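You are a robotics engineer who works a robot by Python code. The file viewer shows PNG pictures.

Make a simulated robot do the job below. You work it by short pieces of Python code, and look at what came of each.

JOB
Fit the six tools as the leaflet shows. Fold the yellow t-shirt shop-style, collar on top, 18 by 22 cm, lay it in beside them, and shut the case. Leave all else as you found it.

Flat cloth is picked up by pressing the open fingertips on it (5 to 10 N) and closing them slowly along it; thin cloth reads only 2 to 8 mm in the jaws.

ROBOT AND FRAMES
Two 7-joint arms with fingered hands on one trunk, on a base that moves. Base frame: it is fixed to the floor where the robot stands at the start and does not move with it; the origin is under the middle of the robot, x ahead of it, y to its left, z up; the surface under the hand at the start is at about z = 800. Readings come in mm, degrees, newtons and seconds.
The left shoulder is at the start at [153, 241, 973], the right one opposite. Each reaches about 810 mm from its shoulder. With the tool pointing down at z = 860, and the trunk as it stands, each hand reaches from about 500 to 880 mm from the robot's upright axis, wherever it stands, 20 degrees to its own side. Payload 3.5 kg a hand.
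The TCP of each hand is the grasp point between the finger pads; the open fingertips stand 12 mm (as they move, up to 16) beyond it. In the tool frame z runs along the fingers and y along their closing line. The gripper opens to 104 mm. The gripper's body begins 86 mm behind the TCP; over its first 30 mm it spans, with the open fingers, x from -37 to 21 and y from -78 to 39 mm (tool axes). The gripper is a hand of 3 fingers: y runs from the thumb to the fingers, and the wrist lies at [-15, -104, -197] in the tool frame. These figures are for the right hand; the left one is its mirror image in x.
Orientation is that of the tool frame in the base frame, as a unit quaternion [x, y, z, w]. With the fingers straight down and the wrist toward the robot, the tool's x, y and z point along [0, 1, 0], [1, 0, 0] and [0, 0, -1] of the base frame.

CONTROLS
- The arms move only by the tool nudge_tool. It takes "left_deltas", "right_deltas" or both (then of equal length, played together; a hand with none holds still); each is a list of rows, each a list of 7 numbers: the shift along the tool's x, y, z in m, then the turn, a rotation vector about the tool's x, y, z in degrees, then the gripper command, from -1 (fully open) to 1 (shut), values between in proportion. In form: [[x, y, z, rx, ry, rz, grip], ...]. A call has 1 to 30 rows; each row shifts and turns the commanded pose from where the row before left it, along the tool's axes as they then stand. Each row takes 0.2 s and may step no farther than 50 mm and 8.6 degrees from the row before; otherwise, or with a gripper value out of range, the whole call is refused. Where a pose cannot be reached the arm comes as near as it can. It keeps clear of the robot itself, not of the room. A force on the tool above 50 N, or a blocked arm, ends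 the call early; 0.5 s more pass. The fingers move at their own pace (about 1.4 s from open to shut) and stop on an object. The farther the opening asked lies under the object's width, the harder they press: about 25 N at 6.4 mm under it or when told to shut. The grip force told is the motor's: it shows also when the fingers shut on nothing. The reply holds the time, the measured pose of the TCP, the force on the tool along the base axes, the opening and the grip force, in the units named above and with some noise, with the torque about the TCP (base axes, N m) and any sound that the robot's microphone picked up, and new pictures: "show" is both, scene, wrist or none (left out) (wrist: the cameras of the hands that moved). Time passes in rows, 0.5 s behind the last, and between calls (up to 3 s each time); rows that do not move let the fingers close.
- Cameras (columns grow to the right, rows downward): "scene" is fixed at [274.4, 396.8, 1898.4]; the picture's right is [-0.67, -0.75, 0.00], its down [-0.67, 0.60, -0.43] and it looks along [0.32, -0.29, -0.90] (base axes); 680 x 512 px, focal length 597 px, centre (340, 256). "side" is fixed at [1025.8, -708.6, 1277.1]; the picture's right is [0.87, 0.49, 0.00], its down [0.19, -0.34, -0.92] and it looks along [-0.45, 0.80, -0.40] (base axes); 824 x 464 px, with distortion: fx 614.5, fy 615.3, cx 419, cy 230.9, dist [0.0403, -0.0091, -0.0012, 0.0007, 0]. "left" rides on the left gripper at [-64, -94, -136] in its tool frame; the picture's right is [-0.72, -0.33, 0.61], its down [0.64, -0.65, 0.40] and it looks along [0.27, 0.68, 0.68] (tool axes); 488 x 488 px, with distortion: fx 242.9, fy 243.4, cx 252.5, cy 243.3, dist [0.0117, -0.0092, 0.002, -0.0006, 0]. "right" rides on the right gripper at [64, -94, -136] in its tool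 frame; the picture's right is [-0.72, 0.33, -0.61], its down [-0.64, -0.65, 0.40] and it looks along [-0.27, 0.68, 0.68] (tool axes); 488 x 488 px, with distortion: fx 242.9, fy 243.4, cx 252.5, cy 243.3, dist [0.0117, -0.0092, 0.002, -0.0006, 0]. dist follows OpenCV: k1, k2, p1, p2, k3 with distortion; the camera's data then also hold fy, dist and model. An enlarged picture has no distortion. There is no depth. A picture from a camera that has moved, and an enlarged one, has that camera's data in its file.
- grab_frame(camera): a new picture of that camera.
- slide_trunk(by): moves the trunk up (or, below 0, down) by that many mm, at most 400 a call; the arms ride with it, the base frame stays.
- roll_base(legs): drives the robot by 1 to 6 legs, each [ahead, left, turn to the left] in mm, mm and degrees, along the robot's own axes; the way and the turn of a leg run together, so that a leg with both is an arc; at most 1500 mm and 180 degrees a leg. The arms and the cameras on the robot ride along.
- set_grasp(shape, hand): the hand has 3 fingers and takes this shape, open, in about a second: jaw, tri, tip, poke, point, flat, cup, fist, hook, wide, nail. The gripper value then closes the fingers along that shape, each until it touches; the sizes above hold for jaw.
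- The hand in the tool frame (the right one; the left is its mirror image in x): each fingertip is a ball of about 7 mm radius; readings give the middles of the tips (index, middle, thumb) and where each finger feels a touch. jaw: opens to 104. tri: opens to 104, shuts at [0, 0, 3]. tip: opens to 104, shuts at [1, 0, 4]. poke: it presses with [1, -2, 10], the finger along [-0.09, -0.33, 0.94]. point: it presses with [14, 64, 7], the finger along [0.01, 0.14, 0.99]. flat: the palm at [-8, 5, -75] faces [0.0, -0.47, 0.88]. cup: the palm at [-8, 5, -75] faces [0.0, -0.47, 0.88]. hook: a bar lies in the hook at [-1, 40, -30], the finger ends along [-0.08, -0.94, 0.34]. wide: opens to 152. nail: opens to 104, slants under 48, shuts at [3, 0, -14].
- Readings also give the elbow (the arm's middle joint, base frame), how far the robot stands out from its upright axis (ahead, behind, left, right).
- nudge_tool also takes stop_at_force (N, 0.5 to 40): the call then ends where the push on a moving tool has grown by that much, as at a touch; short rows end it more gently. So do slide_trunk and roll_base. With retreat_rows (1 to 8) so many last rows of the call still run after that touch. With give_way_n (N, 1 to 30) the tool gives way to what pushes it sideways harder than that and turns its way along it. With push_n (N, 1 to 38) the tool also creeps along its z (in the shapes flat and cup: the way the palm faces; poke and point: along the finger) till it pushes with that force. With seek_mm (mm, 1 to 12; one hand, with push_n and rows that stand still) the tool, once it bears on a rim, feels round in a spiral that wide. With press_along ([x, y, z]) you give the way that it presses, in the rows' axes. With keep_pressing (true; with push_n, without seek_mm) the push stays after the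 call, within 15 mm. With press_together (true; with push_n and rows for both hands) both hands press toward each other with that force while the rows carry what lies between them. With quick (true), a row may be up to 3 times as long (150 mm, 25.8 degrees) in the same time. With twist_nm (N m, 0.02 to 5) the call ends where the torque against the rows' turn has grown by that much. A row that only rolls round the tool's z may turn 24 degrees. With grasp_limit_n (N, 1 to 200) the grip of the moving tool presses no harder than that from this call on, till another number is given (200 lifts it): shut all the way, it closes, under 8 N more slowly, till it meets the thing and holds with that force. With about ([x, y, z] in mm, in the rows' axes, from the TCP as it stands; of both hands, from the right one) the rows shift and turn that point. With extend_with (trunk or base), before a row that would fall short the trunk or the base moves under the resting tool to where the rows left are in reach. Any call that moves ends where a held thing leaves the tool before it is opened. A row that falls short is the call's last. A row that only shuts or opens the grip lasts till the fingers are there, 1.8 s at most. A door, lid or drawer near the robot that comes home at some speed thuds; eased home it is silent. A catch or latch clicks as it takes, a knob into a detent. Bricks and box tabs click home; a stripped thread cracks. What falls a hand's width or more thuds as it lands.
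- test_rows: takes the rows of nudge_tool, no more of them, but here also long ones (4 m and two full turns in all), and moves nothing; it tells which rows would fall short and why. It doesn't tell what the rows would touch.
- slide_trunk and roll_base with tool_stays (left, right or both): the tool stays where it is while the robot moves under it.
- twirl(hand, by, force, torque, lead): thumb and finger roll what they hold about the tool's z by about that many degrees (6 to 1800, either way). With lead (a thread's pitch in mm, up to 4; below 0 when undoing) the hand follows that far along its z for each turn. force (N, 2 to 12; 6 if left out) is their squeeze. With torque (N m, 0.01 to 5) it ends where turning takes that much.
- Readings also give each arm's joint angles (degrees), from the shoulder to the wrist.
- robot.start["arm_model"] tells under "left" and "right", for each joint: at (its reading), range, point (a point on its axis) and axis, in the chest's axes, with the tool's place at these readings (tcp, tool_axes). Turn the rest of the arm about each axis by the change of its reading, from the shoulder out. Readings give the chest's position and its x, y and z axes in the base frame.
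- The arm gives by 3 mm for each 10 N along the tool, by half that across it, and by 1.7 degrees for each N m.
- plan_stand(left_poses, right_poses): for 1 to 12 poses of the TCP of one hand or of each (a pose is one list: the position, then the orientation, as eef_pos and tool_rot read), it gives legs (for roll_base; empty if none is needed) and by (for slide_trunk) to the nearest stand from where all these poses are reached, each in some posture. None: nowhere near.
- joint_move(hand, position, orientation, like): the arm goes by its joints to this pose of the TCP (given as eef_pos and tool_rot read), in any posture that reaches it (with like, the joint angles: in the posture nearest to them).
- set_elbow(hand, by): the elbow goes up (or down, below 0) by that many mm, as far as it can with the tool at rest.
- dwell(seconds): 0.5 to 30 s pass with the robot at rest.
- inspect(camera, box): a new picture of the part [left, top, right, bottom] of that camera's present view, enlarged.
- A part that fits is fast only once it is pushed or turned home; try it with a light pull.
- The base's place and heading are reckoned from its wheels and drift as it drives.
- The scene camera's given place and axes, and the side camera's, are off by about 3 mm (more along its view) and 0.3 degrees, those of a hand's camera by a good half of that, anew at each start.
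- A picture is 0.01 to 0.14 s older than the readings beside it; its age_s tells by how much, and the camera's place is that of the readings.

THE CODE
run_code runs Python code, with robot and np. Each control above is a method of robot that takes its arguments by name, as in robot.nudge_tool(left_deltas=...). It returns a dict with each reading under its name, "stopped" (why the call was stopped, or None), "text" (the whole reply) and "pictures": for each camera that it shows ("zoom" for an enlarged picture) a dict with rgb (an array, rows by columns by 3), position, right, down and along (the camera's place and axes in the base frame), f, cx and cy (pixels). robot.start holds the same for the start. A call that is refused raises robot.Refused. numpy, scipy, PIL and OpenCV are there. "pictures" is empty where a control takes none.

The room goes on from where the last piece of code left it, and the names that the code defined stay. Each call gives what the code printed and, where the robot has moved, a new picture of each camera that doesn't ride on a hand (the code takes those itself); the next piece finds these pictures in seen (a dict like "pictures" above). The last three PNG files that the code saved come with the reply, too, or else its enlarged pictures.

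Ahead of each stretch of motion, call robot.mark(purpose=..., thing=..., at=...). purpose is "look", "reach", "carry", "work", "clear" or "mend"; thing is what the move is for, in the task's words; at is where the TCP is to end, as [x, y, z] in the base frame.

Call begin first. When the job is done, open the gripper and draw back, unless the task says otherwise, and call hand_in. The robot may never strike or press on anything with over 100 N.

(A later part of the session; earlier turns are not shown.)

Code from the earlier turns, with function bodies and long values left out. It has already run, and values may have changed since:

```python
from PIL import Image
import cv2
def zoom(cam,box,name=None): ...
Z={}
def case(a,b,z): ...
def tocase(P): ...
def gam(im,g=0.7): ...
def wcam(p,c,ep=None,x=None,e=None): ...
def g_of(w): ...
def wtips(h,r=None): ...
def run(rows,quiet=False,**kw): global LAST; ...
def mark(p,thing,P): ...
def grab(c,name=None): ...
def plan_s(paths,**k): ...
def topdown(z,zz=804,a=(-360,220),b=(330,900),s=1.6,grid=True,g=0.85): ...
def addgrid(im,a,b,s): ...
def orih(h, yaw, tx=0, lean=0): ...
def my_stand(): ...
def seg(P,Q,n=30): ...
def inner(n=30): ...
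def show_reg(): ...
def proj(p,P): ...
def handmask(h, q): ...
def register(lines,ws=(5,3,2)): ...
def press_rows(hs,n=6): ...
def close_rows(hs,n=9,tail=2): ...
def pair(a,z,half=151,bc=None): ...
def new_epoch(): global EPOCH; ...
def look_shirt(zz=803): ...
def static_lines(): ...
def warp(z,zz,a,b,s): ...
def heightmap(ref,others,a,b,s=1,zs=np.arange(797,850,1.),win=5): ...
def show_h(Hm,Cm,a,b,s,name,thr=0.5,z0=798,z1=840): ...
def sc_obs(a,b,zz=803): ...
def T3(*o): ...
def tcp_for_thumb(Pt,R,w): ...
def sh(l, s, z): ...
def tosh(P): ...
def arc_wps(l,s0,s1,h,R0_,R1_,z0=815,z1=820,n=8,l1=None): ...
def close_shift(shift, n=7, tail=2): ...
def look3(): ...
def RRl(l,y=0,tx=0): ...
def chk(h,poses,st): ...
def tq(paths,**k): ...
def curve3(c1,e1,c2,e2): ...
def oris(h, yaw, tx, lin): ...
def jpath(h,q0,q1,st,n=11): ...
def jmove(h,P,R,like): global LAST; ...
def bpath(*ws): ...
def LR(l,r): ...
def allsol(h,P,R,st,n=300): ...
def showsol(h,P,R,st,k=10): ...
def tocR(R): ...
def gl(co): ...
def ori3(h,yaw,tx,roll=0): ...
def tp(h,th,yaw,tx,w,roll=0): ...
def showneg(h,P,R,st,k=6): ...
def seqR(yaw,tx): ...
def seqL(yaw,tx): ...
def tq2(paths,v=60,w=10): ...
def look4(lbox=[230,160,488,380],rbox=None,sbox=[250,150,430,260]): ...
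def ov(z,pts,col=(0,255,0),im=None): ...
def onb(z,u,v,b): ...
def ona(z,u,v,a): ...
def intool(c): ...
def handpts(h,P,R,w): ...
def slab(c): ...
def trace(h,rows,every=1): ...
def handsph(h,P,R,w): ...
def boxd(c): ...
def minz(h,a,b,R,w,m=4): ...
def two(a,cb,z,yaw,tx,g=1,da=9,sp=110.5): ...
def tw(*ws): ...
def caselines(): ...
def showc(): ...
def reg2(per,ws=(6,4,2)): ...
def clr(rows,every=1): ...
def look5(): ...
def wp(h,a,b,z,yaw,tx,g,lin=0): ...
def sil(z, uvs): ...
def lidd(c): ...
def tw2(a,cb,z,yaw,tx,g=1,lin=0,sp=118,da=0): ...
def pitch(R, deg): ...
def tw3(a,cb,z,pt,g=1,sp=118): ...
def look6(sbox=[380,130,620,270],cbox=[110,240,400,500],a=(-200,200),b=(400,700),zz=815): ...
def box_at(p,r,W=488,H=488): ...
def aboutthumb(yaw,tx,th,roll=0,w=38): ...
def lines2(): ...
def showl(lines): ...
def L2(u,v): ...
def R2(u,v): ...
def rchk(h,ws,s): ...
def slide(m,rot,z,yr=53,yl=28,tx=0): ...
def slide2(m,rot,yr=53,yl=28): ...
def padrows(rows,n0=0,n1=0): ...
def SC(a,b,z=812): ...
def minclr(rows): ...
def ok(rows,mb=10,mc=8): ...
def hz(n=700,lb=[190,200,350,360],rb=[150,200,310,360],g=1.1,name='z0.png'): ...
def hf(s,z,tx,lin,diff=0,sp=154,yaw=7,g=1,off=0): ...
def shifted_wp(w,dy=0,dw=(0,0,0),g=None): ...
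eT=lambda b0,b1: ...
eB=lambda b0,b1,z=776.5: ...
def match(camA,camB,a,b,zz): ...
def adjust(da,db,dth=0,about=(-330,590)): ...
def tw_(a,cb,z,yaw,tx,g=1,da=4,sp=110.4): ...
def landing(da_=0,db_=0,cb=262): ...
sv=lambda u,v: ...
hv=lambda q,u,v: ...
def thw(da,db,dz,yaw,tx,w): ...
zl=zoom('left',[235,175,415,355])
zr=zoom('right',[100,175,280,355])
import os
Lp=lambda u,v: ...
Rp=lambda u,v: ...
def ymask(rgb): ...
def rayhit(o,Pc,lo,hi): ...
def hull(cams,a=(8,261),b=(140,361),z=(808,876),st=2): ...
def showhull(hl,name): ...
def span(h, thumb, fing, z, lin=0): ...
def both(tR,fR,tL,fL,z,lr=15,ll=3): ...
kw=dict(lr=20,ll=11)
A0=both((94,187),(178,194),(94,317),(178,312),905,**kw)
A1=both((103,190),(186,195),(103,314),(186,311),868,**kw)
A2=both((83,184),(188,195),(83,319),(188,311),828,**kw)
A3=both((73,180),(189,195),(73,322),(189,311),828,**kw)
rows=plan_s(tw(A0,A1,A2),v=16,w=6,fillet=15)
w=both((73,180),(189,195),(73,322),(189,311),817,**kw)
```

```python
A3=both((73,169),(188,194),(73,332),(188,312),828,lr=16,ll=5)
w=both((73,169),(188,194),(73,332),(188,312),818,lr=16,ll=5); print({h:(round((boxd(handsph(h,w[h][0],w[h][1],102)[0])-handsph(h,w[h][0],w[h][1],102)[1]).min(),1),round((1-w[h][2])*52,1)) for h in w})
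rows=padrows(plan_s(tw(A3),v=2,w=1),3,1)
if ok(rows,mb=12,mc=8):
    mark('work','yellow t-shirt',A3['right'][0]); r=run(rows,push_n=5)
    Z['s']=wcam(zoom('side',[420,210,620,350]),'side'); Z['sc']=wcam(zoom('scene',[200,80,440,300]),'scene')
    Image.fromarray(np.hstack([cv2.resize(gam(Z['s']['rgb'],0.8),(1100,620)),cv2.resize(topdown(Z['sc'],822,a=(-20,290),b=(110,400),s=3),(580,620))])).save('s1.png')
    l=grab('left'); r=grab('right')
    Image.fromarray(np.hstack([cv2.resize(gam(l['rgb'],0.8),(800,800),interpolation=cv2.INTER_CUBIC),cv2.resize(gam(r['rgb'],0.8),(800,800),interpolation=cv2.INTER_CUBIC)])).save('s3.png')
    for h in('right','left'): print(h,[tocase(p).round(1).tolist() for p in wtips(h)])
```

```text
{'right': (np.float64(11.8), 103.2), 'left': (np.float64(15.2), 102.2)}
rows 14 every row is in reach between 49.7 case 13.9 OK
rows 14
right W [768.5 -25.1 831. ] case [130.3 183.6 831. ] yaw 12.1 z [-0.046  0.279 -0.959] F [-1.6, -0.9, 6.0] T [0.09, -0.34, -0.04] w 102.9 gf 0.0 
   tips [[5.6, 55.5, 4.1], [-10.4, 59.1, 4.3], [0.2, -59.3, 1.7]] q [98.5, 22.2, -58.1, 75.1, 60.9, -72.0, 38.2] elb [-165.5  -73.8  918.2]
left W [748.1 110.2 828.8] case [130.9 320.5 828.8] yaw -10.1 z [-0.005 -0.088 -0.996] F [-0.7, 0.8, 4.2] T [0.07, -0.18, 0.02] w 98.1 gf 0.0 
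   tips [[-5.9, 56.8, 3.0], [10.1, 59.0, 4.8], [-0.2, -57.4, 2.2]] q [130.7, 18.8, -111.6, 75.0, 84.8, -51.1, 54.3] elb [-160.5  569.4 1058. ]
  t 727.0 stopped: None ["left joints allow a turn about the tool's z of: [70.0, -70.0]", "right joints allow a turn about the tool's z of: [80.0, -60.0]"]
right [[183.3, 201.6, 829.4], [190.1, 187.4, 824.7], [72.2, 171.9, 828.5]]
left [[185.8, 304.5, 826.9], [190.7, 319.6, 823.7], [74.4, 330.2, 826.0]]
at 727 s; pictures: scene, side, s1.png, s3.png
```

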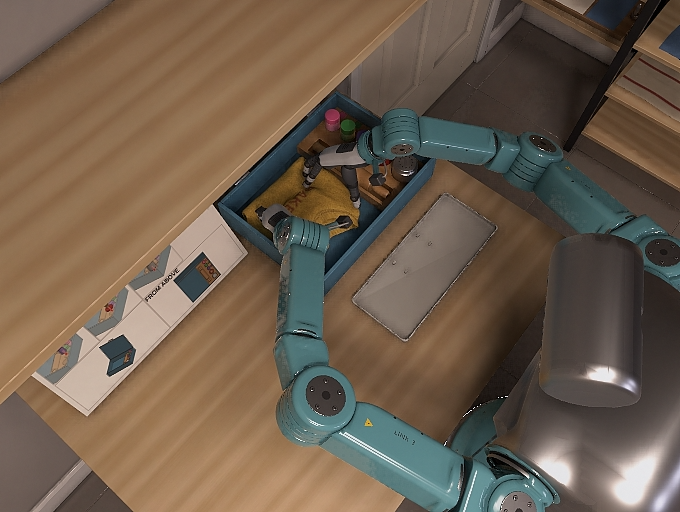

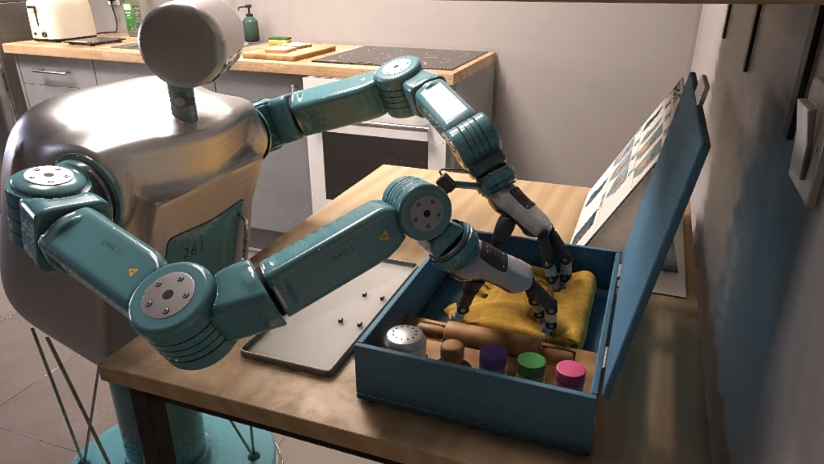

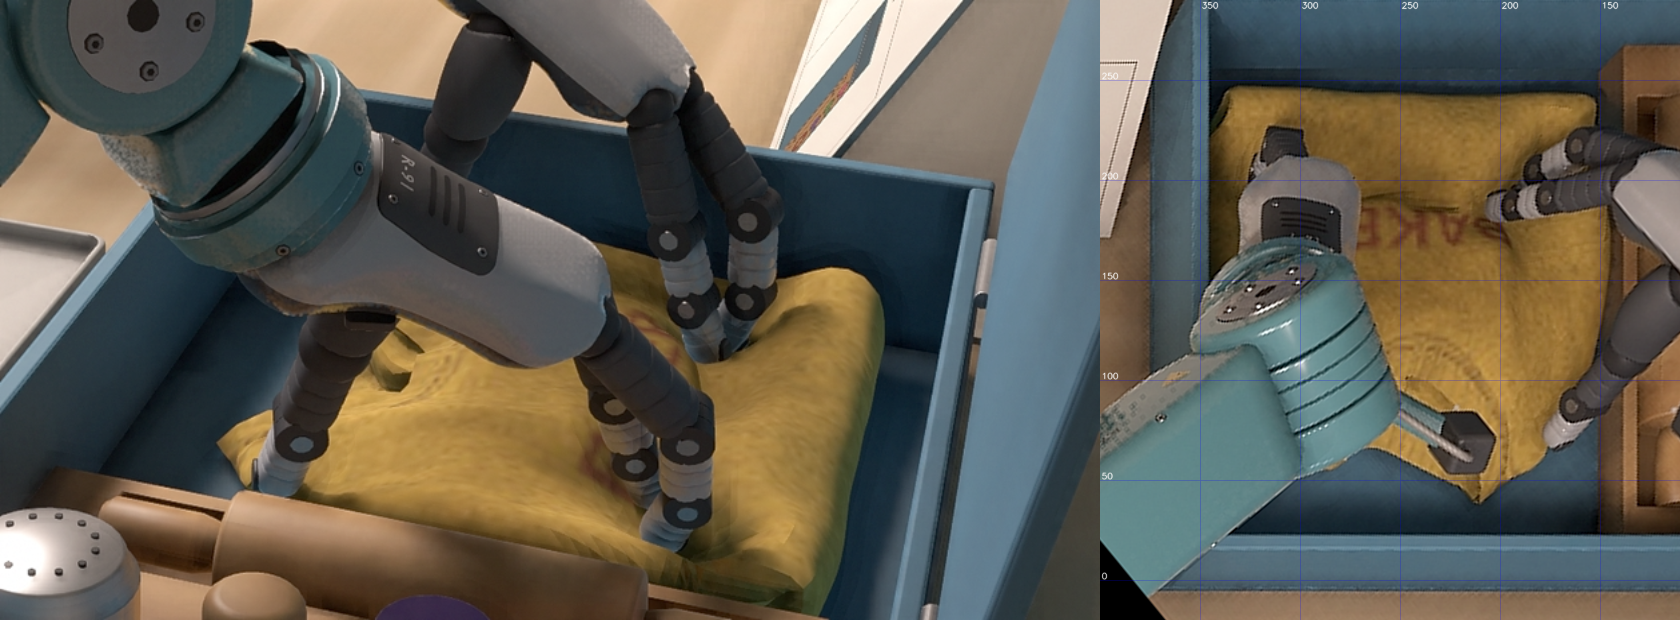

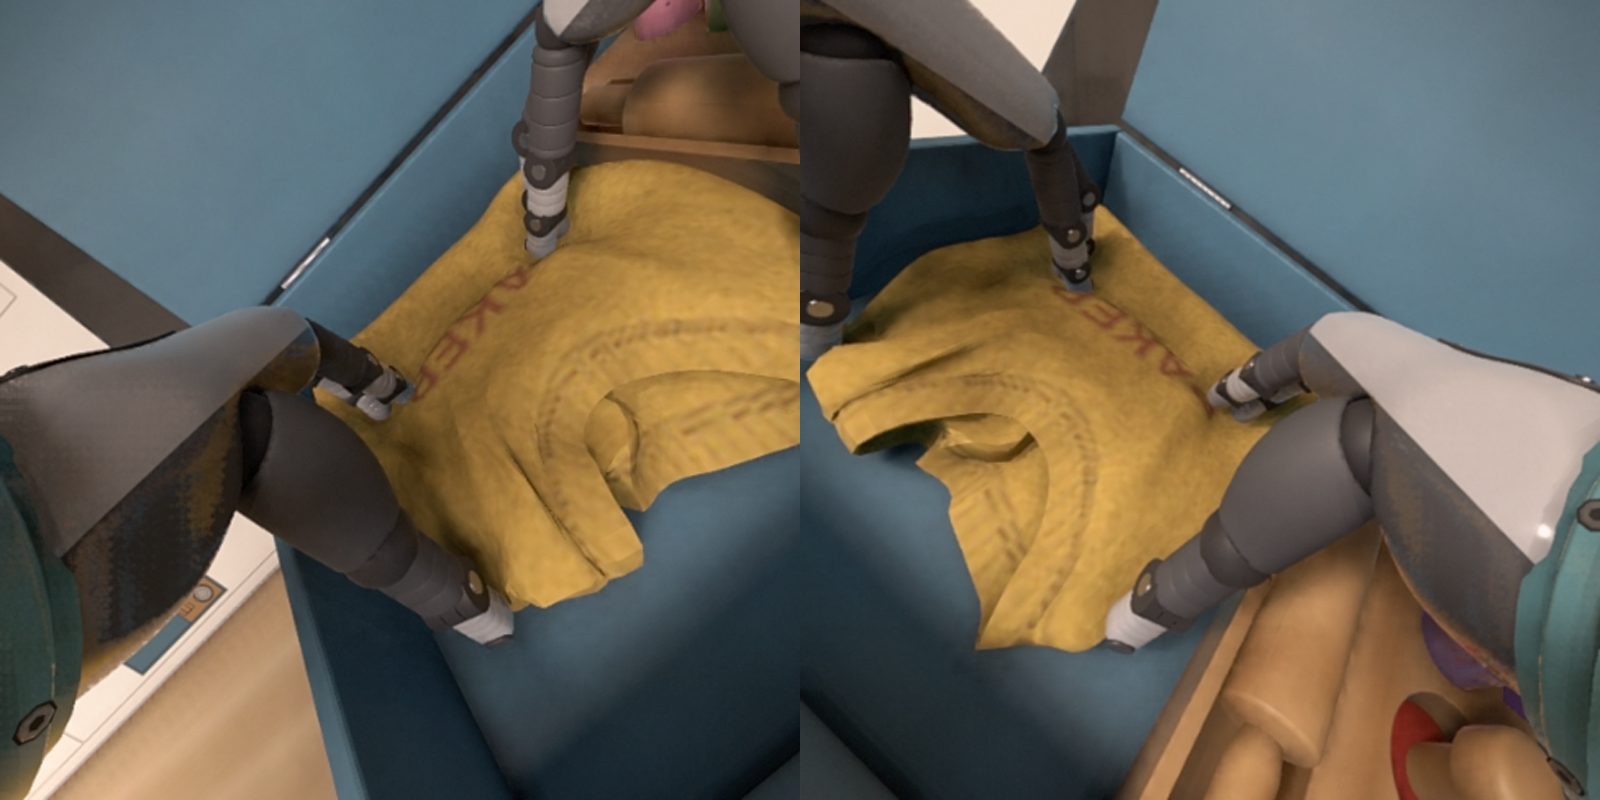

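```python
B1=both((71,168),(186,194),(71,333),(186,312),852,lr=16,ll=5)
B2=both((50,176),(150,198),(50,332),(150,310),915,lr=14,ll=6)
rows=plan_s(tw(B1,B2),v=14,w=4,fillet=12)
def look7(zz=826,lb=[200,150,440,390],rb=[70,150,310,390]):
    global zl,zr
    Z['s']=wcam(zoom('side',[440,235,610,355]),'side'); Z['sc']=wcam(zoom('scene',[225,135,395,285]),'scene')
    Image.fromarray(np.hstack([cv2.resize(gam(Z['s']['rgb'],0.8),(1100,614)),cv2.resize(topdown(Z['sc'],zz,a=(0,270),b=(130,370),s=3),(546,614))])).save('s1.png')
    zl=zoom('left',lb); zr=zoom('right',rb); Z['l2']=wcam(zl,'left'); Z['r2']=wcam(zr,'right')
    Image.fromarray(np.hstack([cv2.resize(gam(zl['rgb'],0.9),(850,850),interpolation=cv2.INTER_CUBIC),cv2.resize(gam(zr['rgb'],0.9),(850,850),interpolation=cv2.INTER_CUBIC)])).save('s3.png')
if ok(rows,mb=12,mc=8):
    mark('clear','yellow t-shirt',B2['right'][0]); r=run(rows); look7(lb=[180,130,460,410],rb=[50,130,330,410])
```

```text
rows 9 every row is in reach between 52.8 case 16.3 OK
rows 9
right W [739.  -26.1 918.3] case [101.  187.1 918.3] yaw 12.6 z [-0.064  0.233 -0.97 ] F [0.0, -0.6, -0.2] T [-0.01, 0.0, 0.04] w 86.9 gf 0.0 
   tips [[5.8, 51.1, 4.1], [-10.8, 50.7, 2.5], [0.2, -52.8, 2.8]] q [107.8, 20.9, -55.4, 77.8, 64.7, -84.8, 41.0] elb [-155.5  -69.8  967.4]
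left W [719.3 105.3 915.4] case [101.7 320.  915.4] yaw -12.7 z [-0.033 -0.098 -0.995] F [-0.3, -0.4, -0.3] T [0.0, 0.01, 0.01] w 90.7 gf 0.1 
   tips [[-6.2, 50.3, 5.0], [11.6, 51.5, 4.3], [-0.1, -51.3, 2.7]] q [139.1, 21.4, -106.2, 77.4, 94.0, -59.9, 47.9] elb [-180.3  583.5 1098.4]
  t 729.5 stopped: None ["left joints allow a turn about the tool's z of: [70.0, -80.0]", "right joints allow a turn about the tool's z of: [80.0, -70.0]"]
at 730 s; pictures: scene, side, s1.png, s3.png
```

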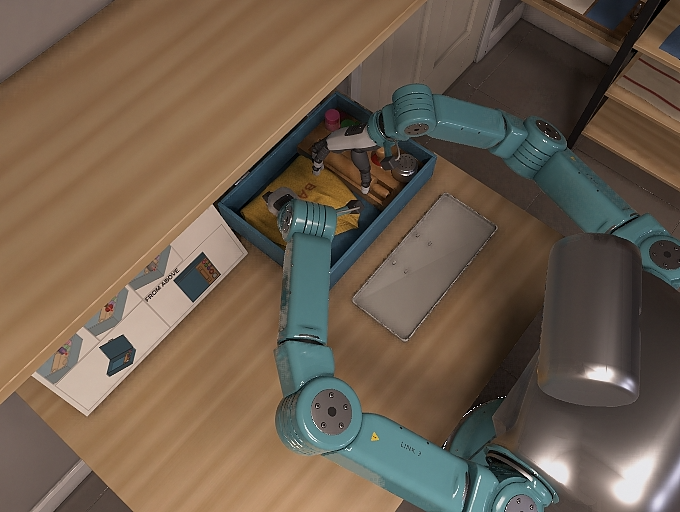

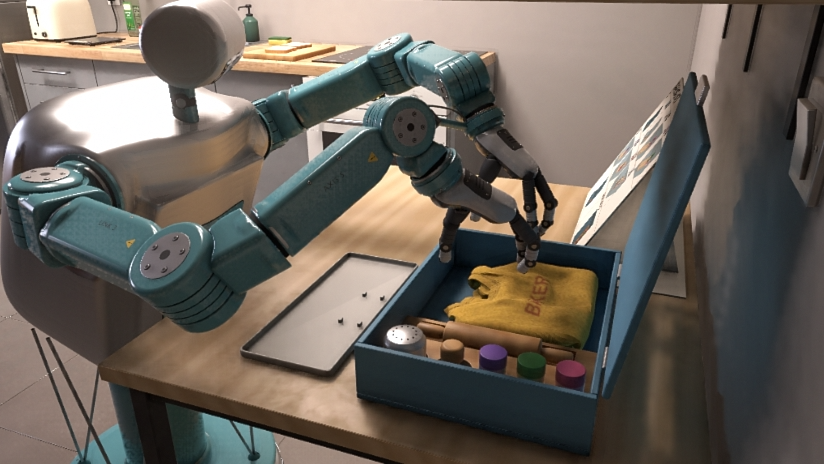

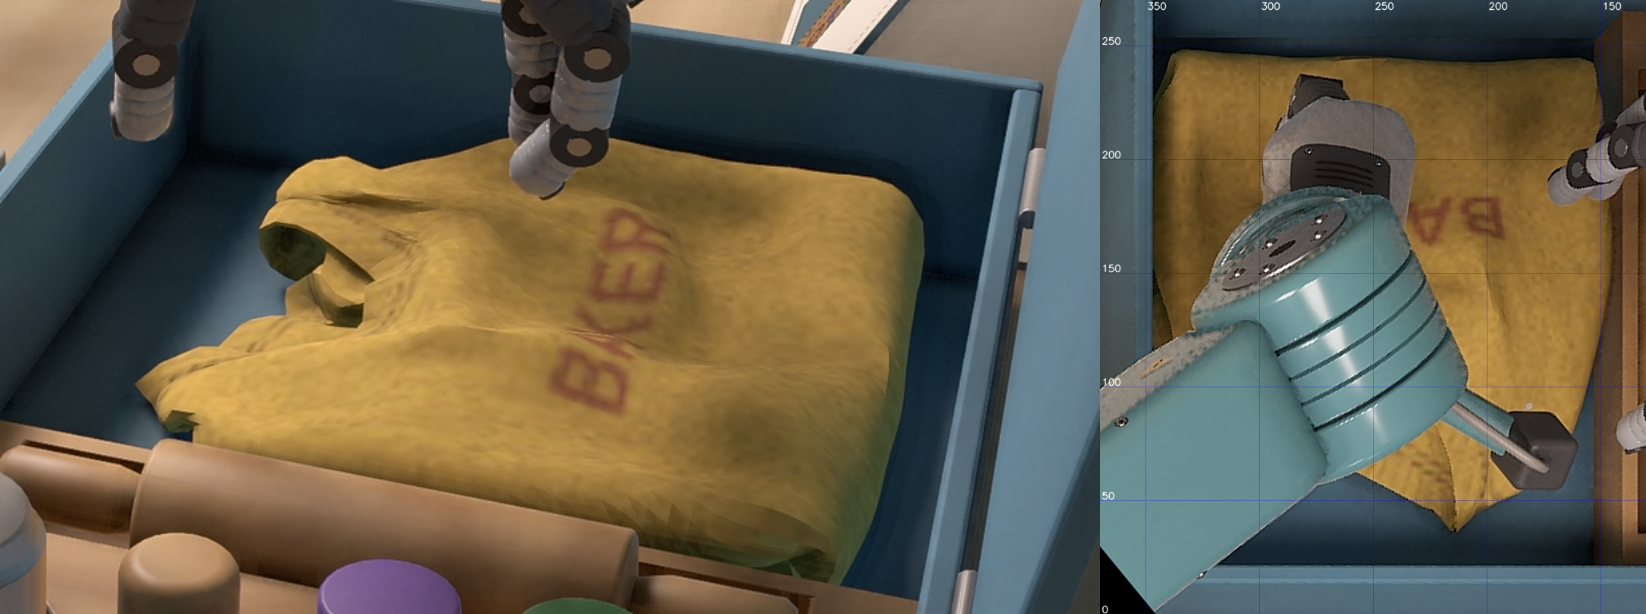

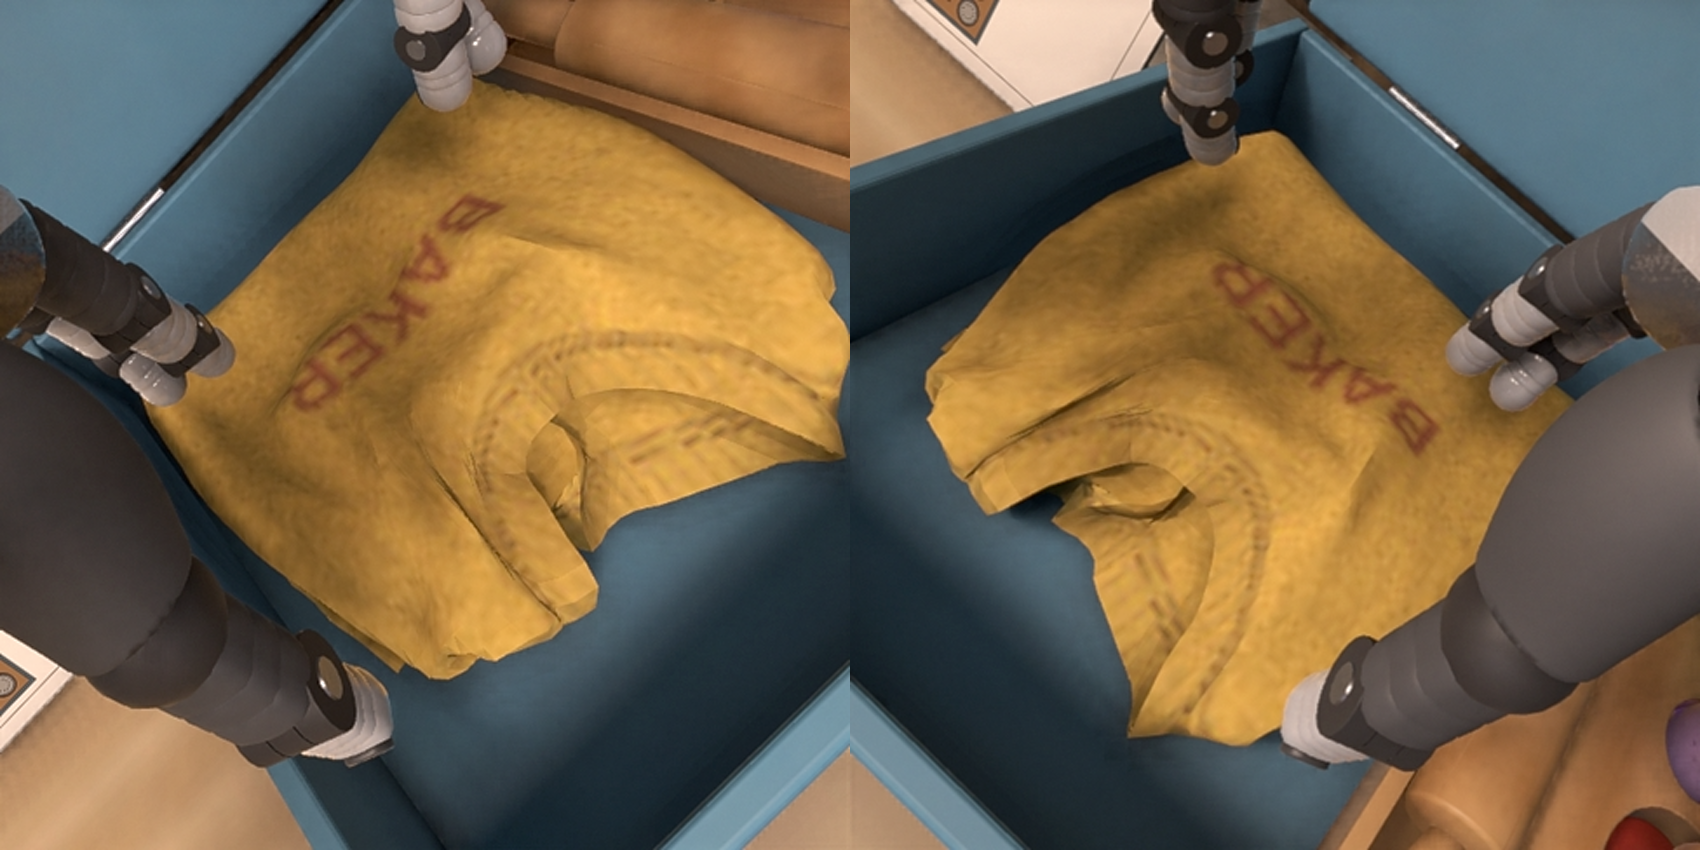

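```python
pts={'R collar tip':((843,458),(1130,737)),'L collar end':((597,600),(990,514)),'L collar seam':((560,622),(966,480)),'back collar L':((595,550),(1054,521)),'collar front':((560,412),(1190,487)),
'L shoulder':((443,680),(928,375)),'L shoulder2':((497,660),(930,422)),'B':((478,212),(1415,430)),'R':((320,392),(1238,280)),'K':((397,318),(1322,372)),'far L':((145,400),(1275,133)),'L hem':((398,670),(945,347))}
for n_,(p,q) in pts.items(): print(n_,*T3(Lp(*p),Rp(*q)))
hl=hull([Z['l2'],Z['r2'],Z['sc'],Z['s']]); showhull(hl,'s1.png')
a_=(10,262);b_=(135,365)
Hm,Cm=heightmap(Z['l2'],[Z['r2']],a_,b_,1,zs=np.arange(805,870,1.),win=5)
show_h(Hm,Cm,a_,b_,1,'h.png',0.4,805,865)
Image.fromarray(np.hstack([cv2.resize(np.array(Image.open('s1.png')),(690,756)),cv2.resize(np.array(Image.open('h.png')),(690,756))])).save('s1.png'); os.remove('h.png')
z1=zoom('left',[320,250,420,350]); z2=zoom('right',[65,240,165,340]); z3=zoom('side',[455,255,515,305])
Image.fromarray(np.hstack([cv2.resize(gam(z1['rgb'],0.8),(600,600),interpolation=cv2.INTER_CUBIC),cv2.resize(gam(z2['rgb'],0.8),(600,600),interpolation=cv2.INTER_CUBIC),cv2.resize(gam(z3['rgb'],0.7)[:,150:680],(690,600),interpolation=cv2.INTER_CUBIC)])).save('s2.png')
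```

```text
R collar tip [ 41.6 205.1 807.6] [0.4, 0.4]
L collar end [ 56.  279.7 821.9] [0.2, 0.2]
L collar seam [ 57.6 291.3 825.4] [0.0, 0.0]
back collar L [ 67.9 268.5 813.5] [0.5, 0.5]
collar front [ 97.2 244.4 831.7] [0.9, 0.9]
L shoulder [ 70.6 327.3 823.6] [1.4, 1.4]
L shoulder2 [ 61.4 311.1 828.9] [0.2, 0.2]
B [166.8 203.2 839.4] [0.8, 0.8]
R [162.5 290.2 840.8] [1.7, 1.7]
K [174.5 247.9 818.1] [0.4, 0.4]
far L [248.2 348.2 824. ] [4.8, 4.8]
L hem [ 83.  336.9 816.9] [0.6, 0.6]
a 60 b 178 242 w 64 top 840
a 80 b 164 276 w 112 top 874
a 100 b 150 344 w 194 top 874
a 120 b 146 346 w 200 top 874
a 140 b 146 350 w 204 top 874
a 160 b 146 352 w 206 top 874
a 180 b 146 356 w 210 top 874
a 200 b 158 358 w 200 top 874
a 220 b 146 356 w 210 top 872
a 240 b 148 356 w 208 top 842
b 160 a 84 254 l 170
b 180 a 56 252 l 196
b 200 a 46 244 l 198
b 220 a 50 244 l 194
b 240 a 60 246 l 186
b 260 a 64 244 l 180
b 280 a 76 244 l 168
b 300 a 116 244 l 128
b 320 a 104 256 l 152
b 340 a 84 242 l 158
at 730 s; pictures: s1.png, s2.png
```

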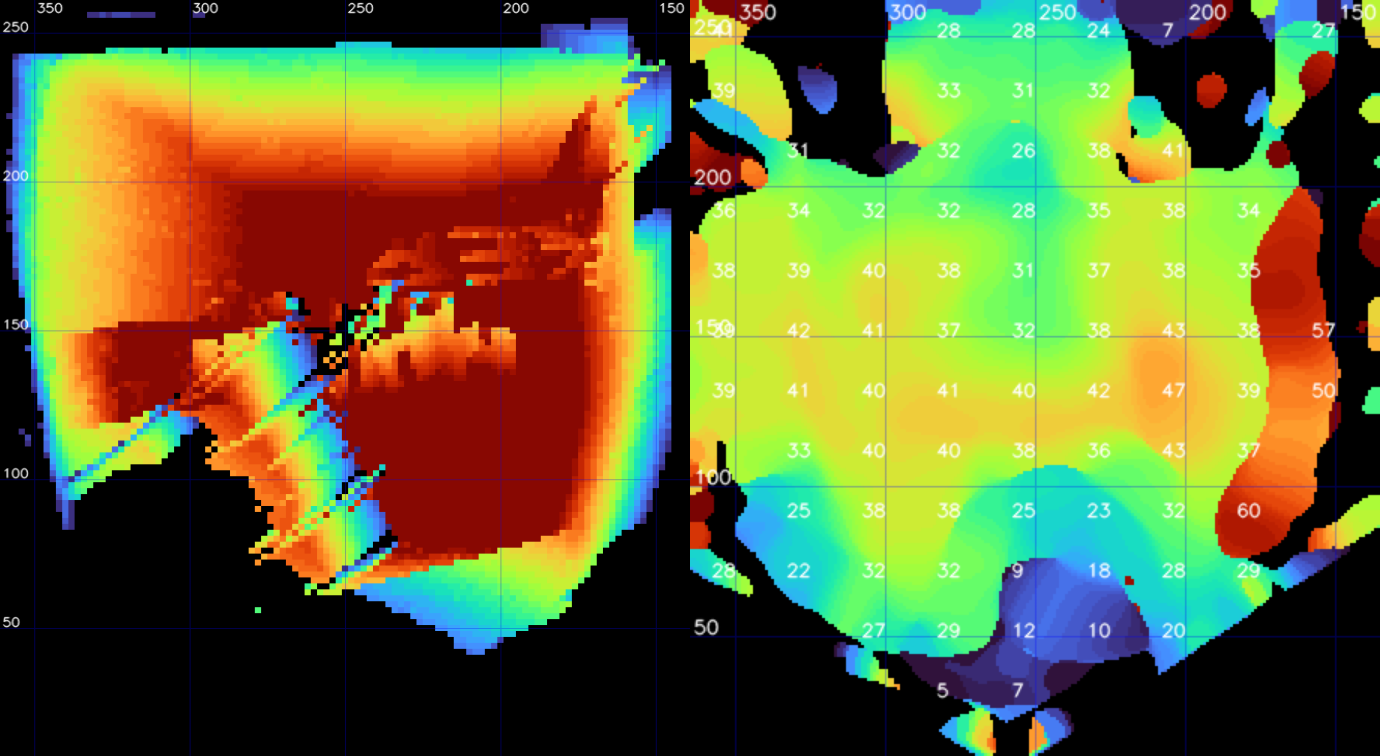

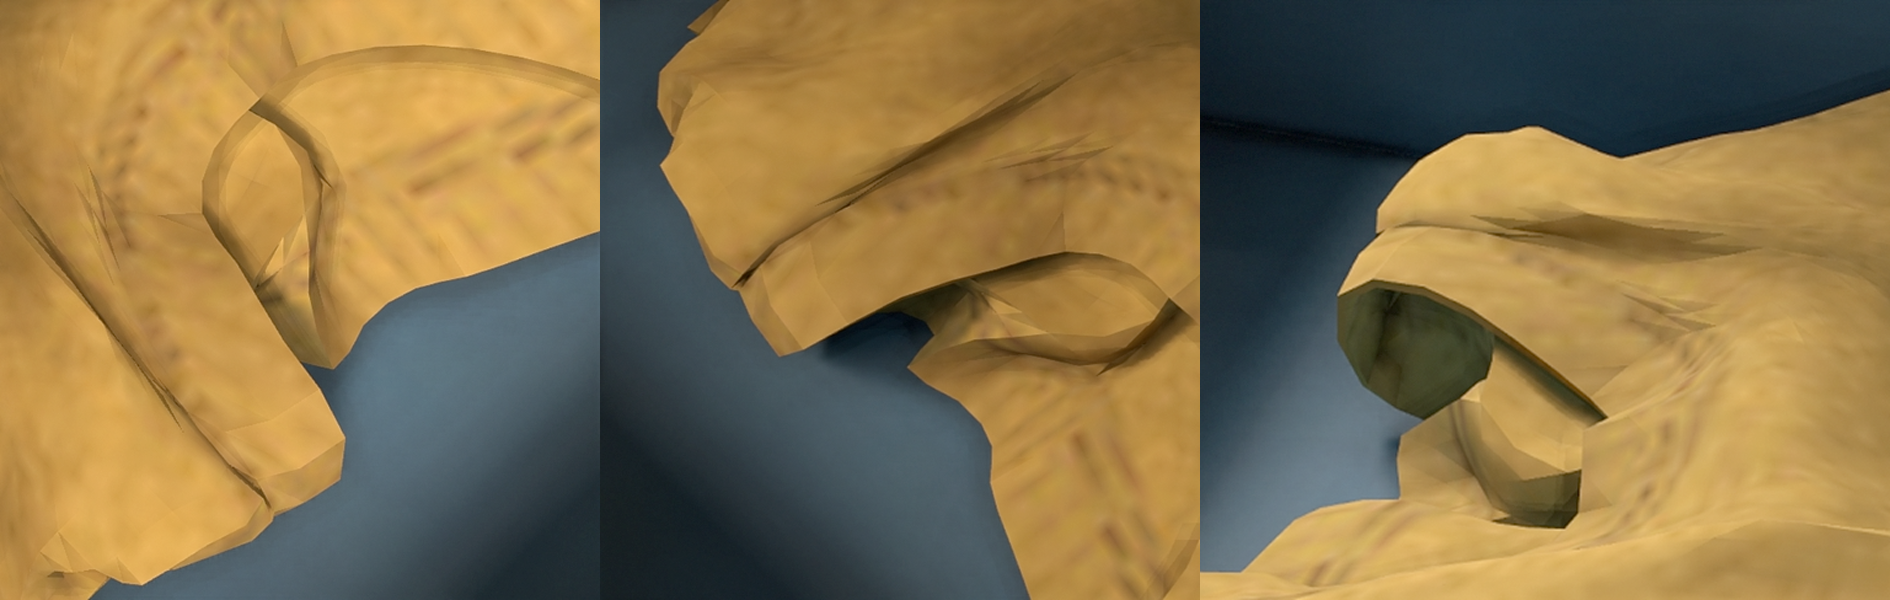

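```python
p0=robot.start['pictures']['scene']
q0=wcam(p0,'scene')
Image.fromarray(topdown(q0,803,a=(-380,280),b=(300,900),s=1.5)).save('s1.png')
```

```text
at 730 s; pictures: s1.png
```

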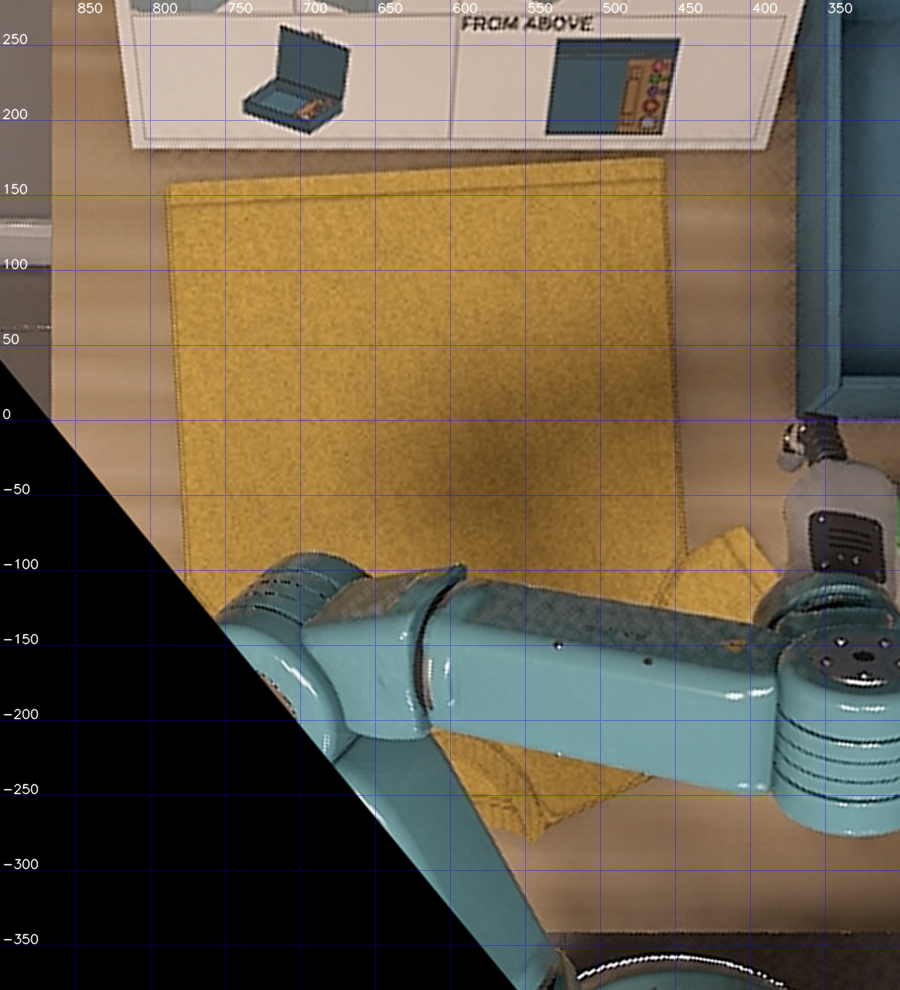

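```python
ims=[]
for f in ['a1.png','a2.png','a3.png','z2.png','hm2.png','hm.png','z1.png','z0.png']:
    im=Image.open(f).convert('RGB'); s_=min(900/im.width,450/im.height); im=np.array(im.resize((int(im.width*s_),int(im.height*s_)))); pad=np.zeros((450,900,3),np.uint8); pad[:im.shape[0],:im.shape[1]]=im; cv2.putText(pad,f,(5,20),0,0.7,(255,0,0),2); ims.append(pad)
Image.fromarray(np.vstack([np.hstack(ims[0:2]),np.hstack(ims[2:4])])).save('s1.png')
Image.fromarray(np.vstack([np.hstack(ims[4:6]),np.hstack(ims[6:8])])).save('s2.png')
Image.fromarray(np.hstack([cv2.resize(gam(Z['l']['rgb'][110:410,200:450],0.8),None,fx=3.4,fy=3.4,interpolation=cv2.INTER_CUBIC),cv2.resize(gam(Z['r']['rgb'][110:410,60:310],0.8),None,fx=3.4,fy=3.4,interpolation=cv2.INTER_CUBIC)])).save('s3.png')
print(list(Z.keys()))
```

```text
['side_tray', 'side_case', 'r_tray', 'sc_rack', 'sc_tray', 'sc_case', 'l_case', 'r_case', 'sc_h1', 'sc_h2', 'sc_pin', 'side_shirt', 'l_shirt', 'sc_shirt', 'side_collar', 'sc_collar', 'sc_shirt2', 'pin_r', 'pin_s', 'pin_d', 'pin_d2', 'pk1', 'pk2', 'sc', 'd', 'r', 'l', 'sc2', 's', 'l2', 'r2', 's2']
at 730 s; pictures: s1.png, s2.png, s3.png
```

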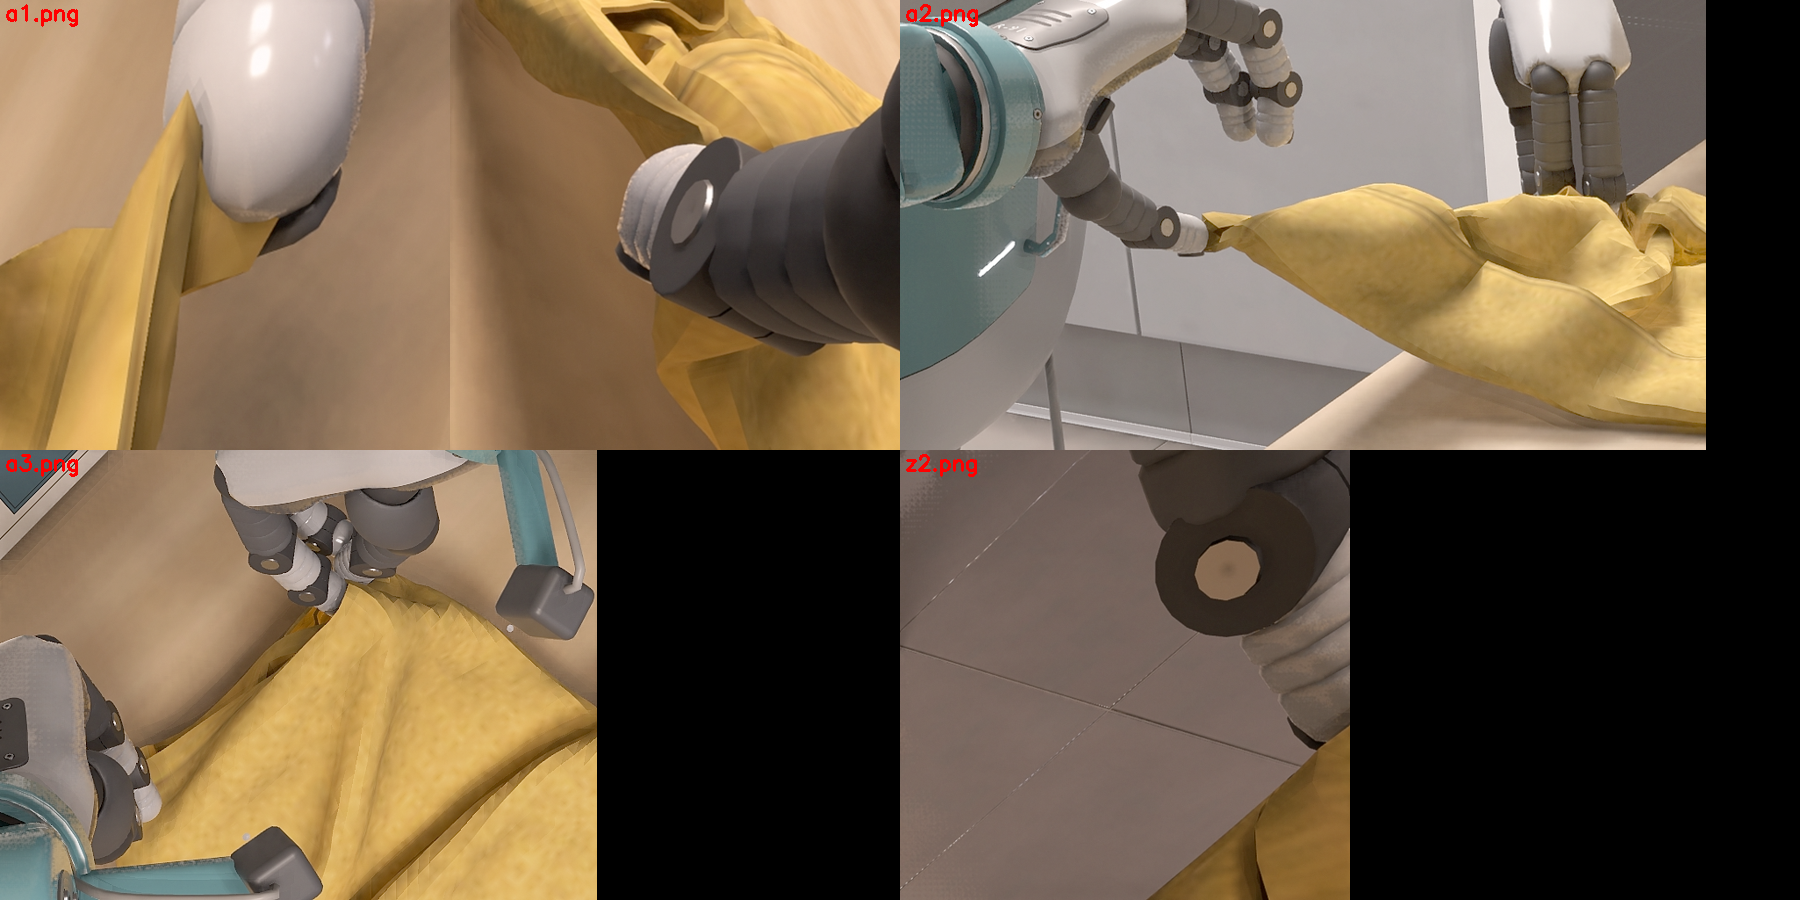

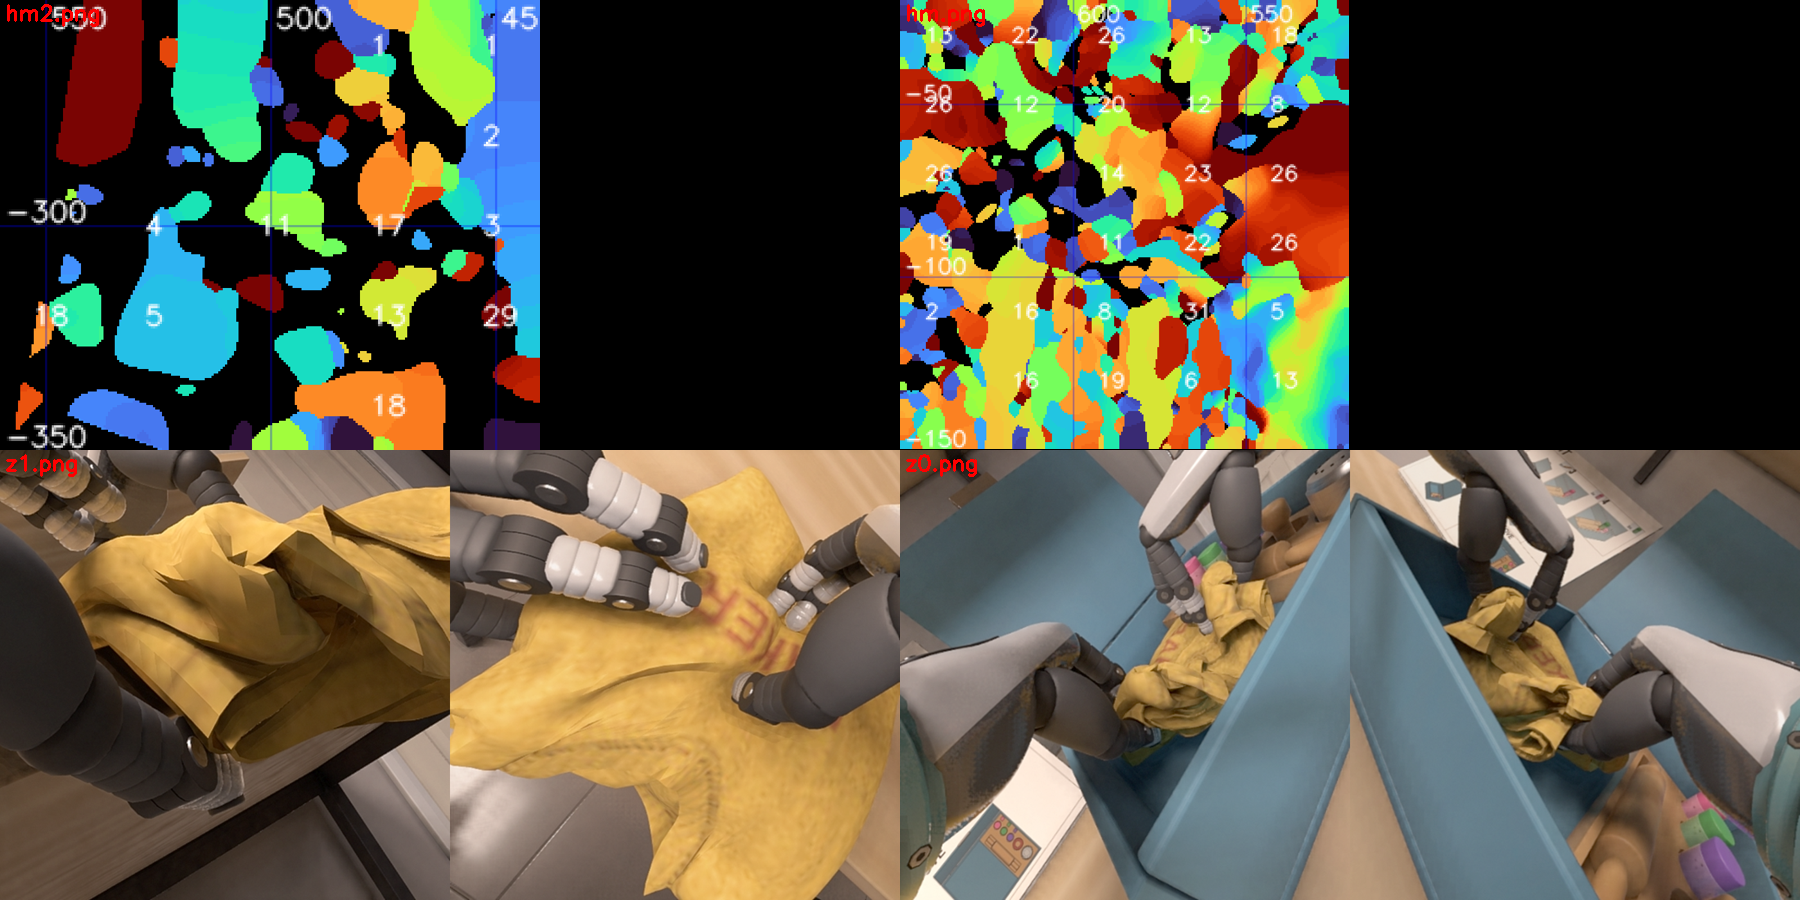

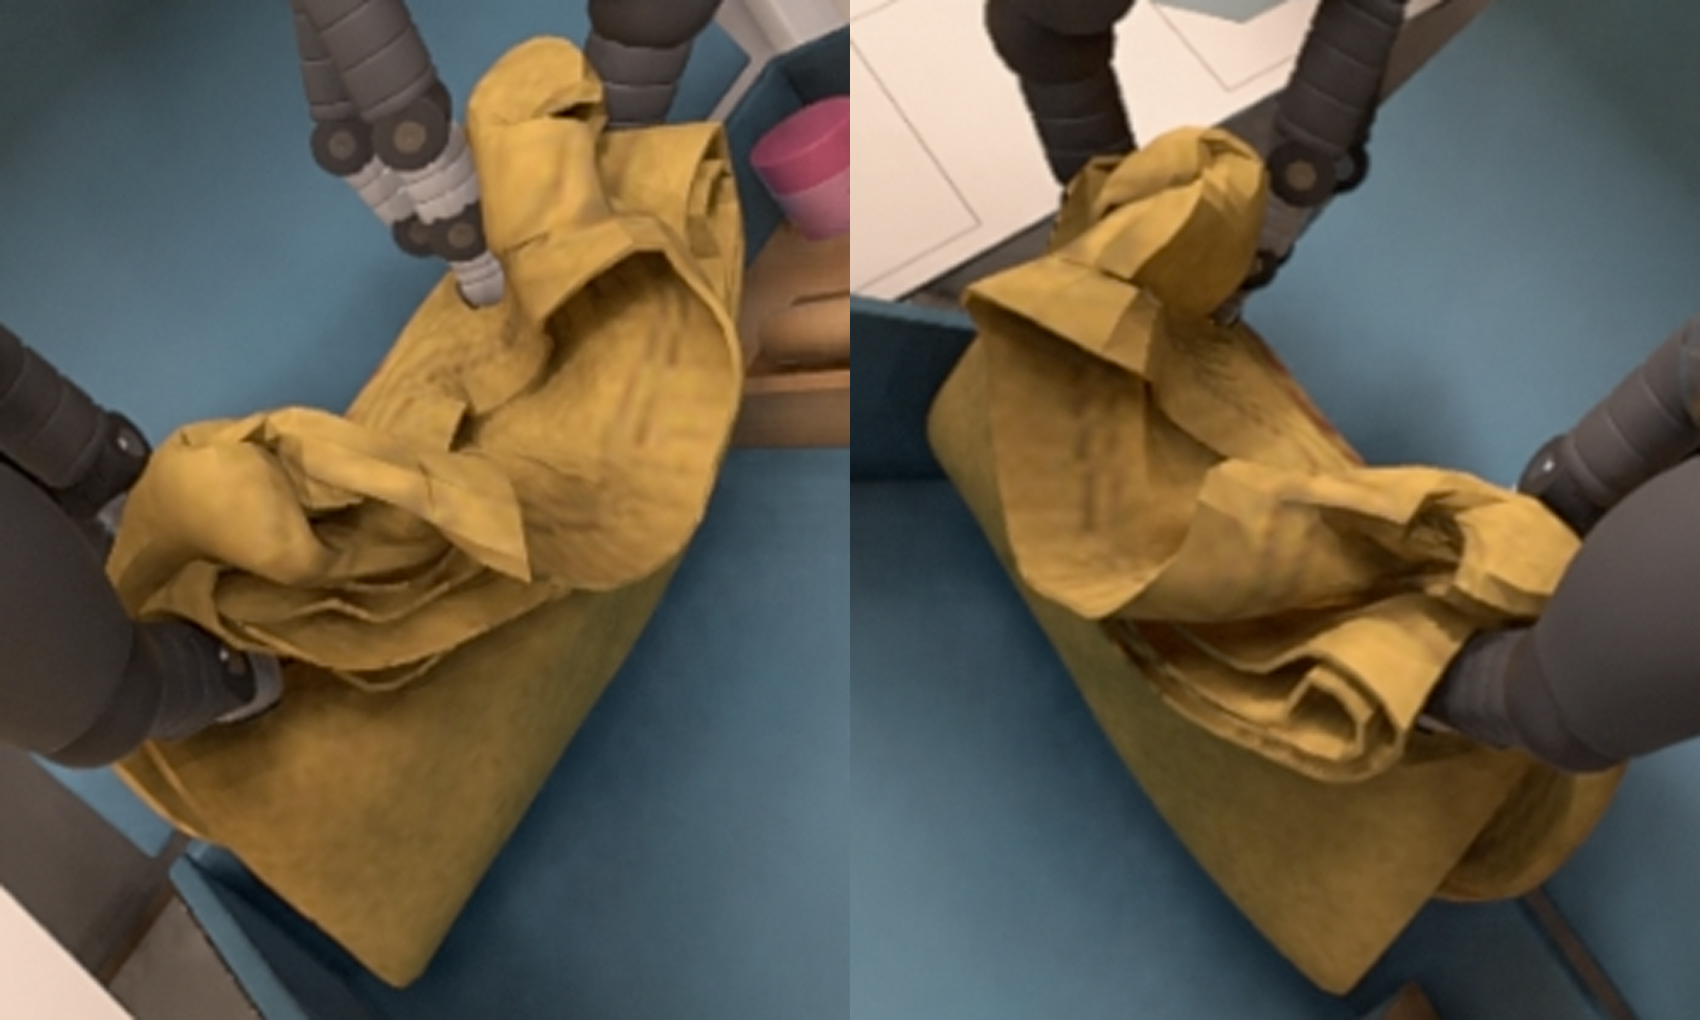

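```python
for n_ in('l2','r2','sc','s'): print(n_,tocase(Z[n_]['position']).round())
zl3=wcam(zoom('left',[150,100,470,420]),'left'); zr3=wcam(zoom('right',[40,120,360,440]),'right')
Image.fromarray(np.hstack([topdown(c,828,a=(10,270),b=(130,375),s=2.6) for c in(zl3,zr3,Z['sc'])])).save('s1.png')
```

```text
l2 [  -0.  292. 1057.]
r2 [   5.  194. 1067.]
sc [-295.  677. 1896.]
s [ 277. -531. 1275.]
at 730 s; pictures: s1.png
```

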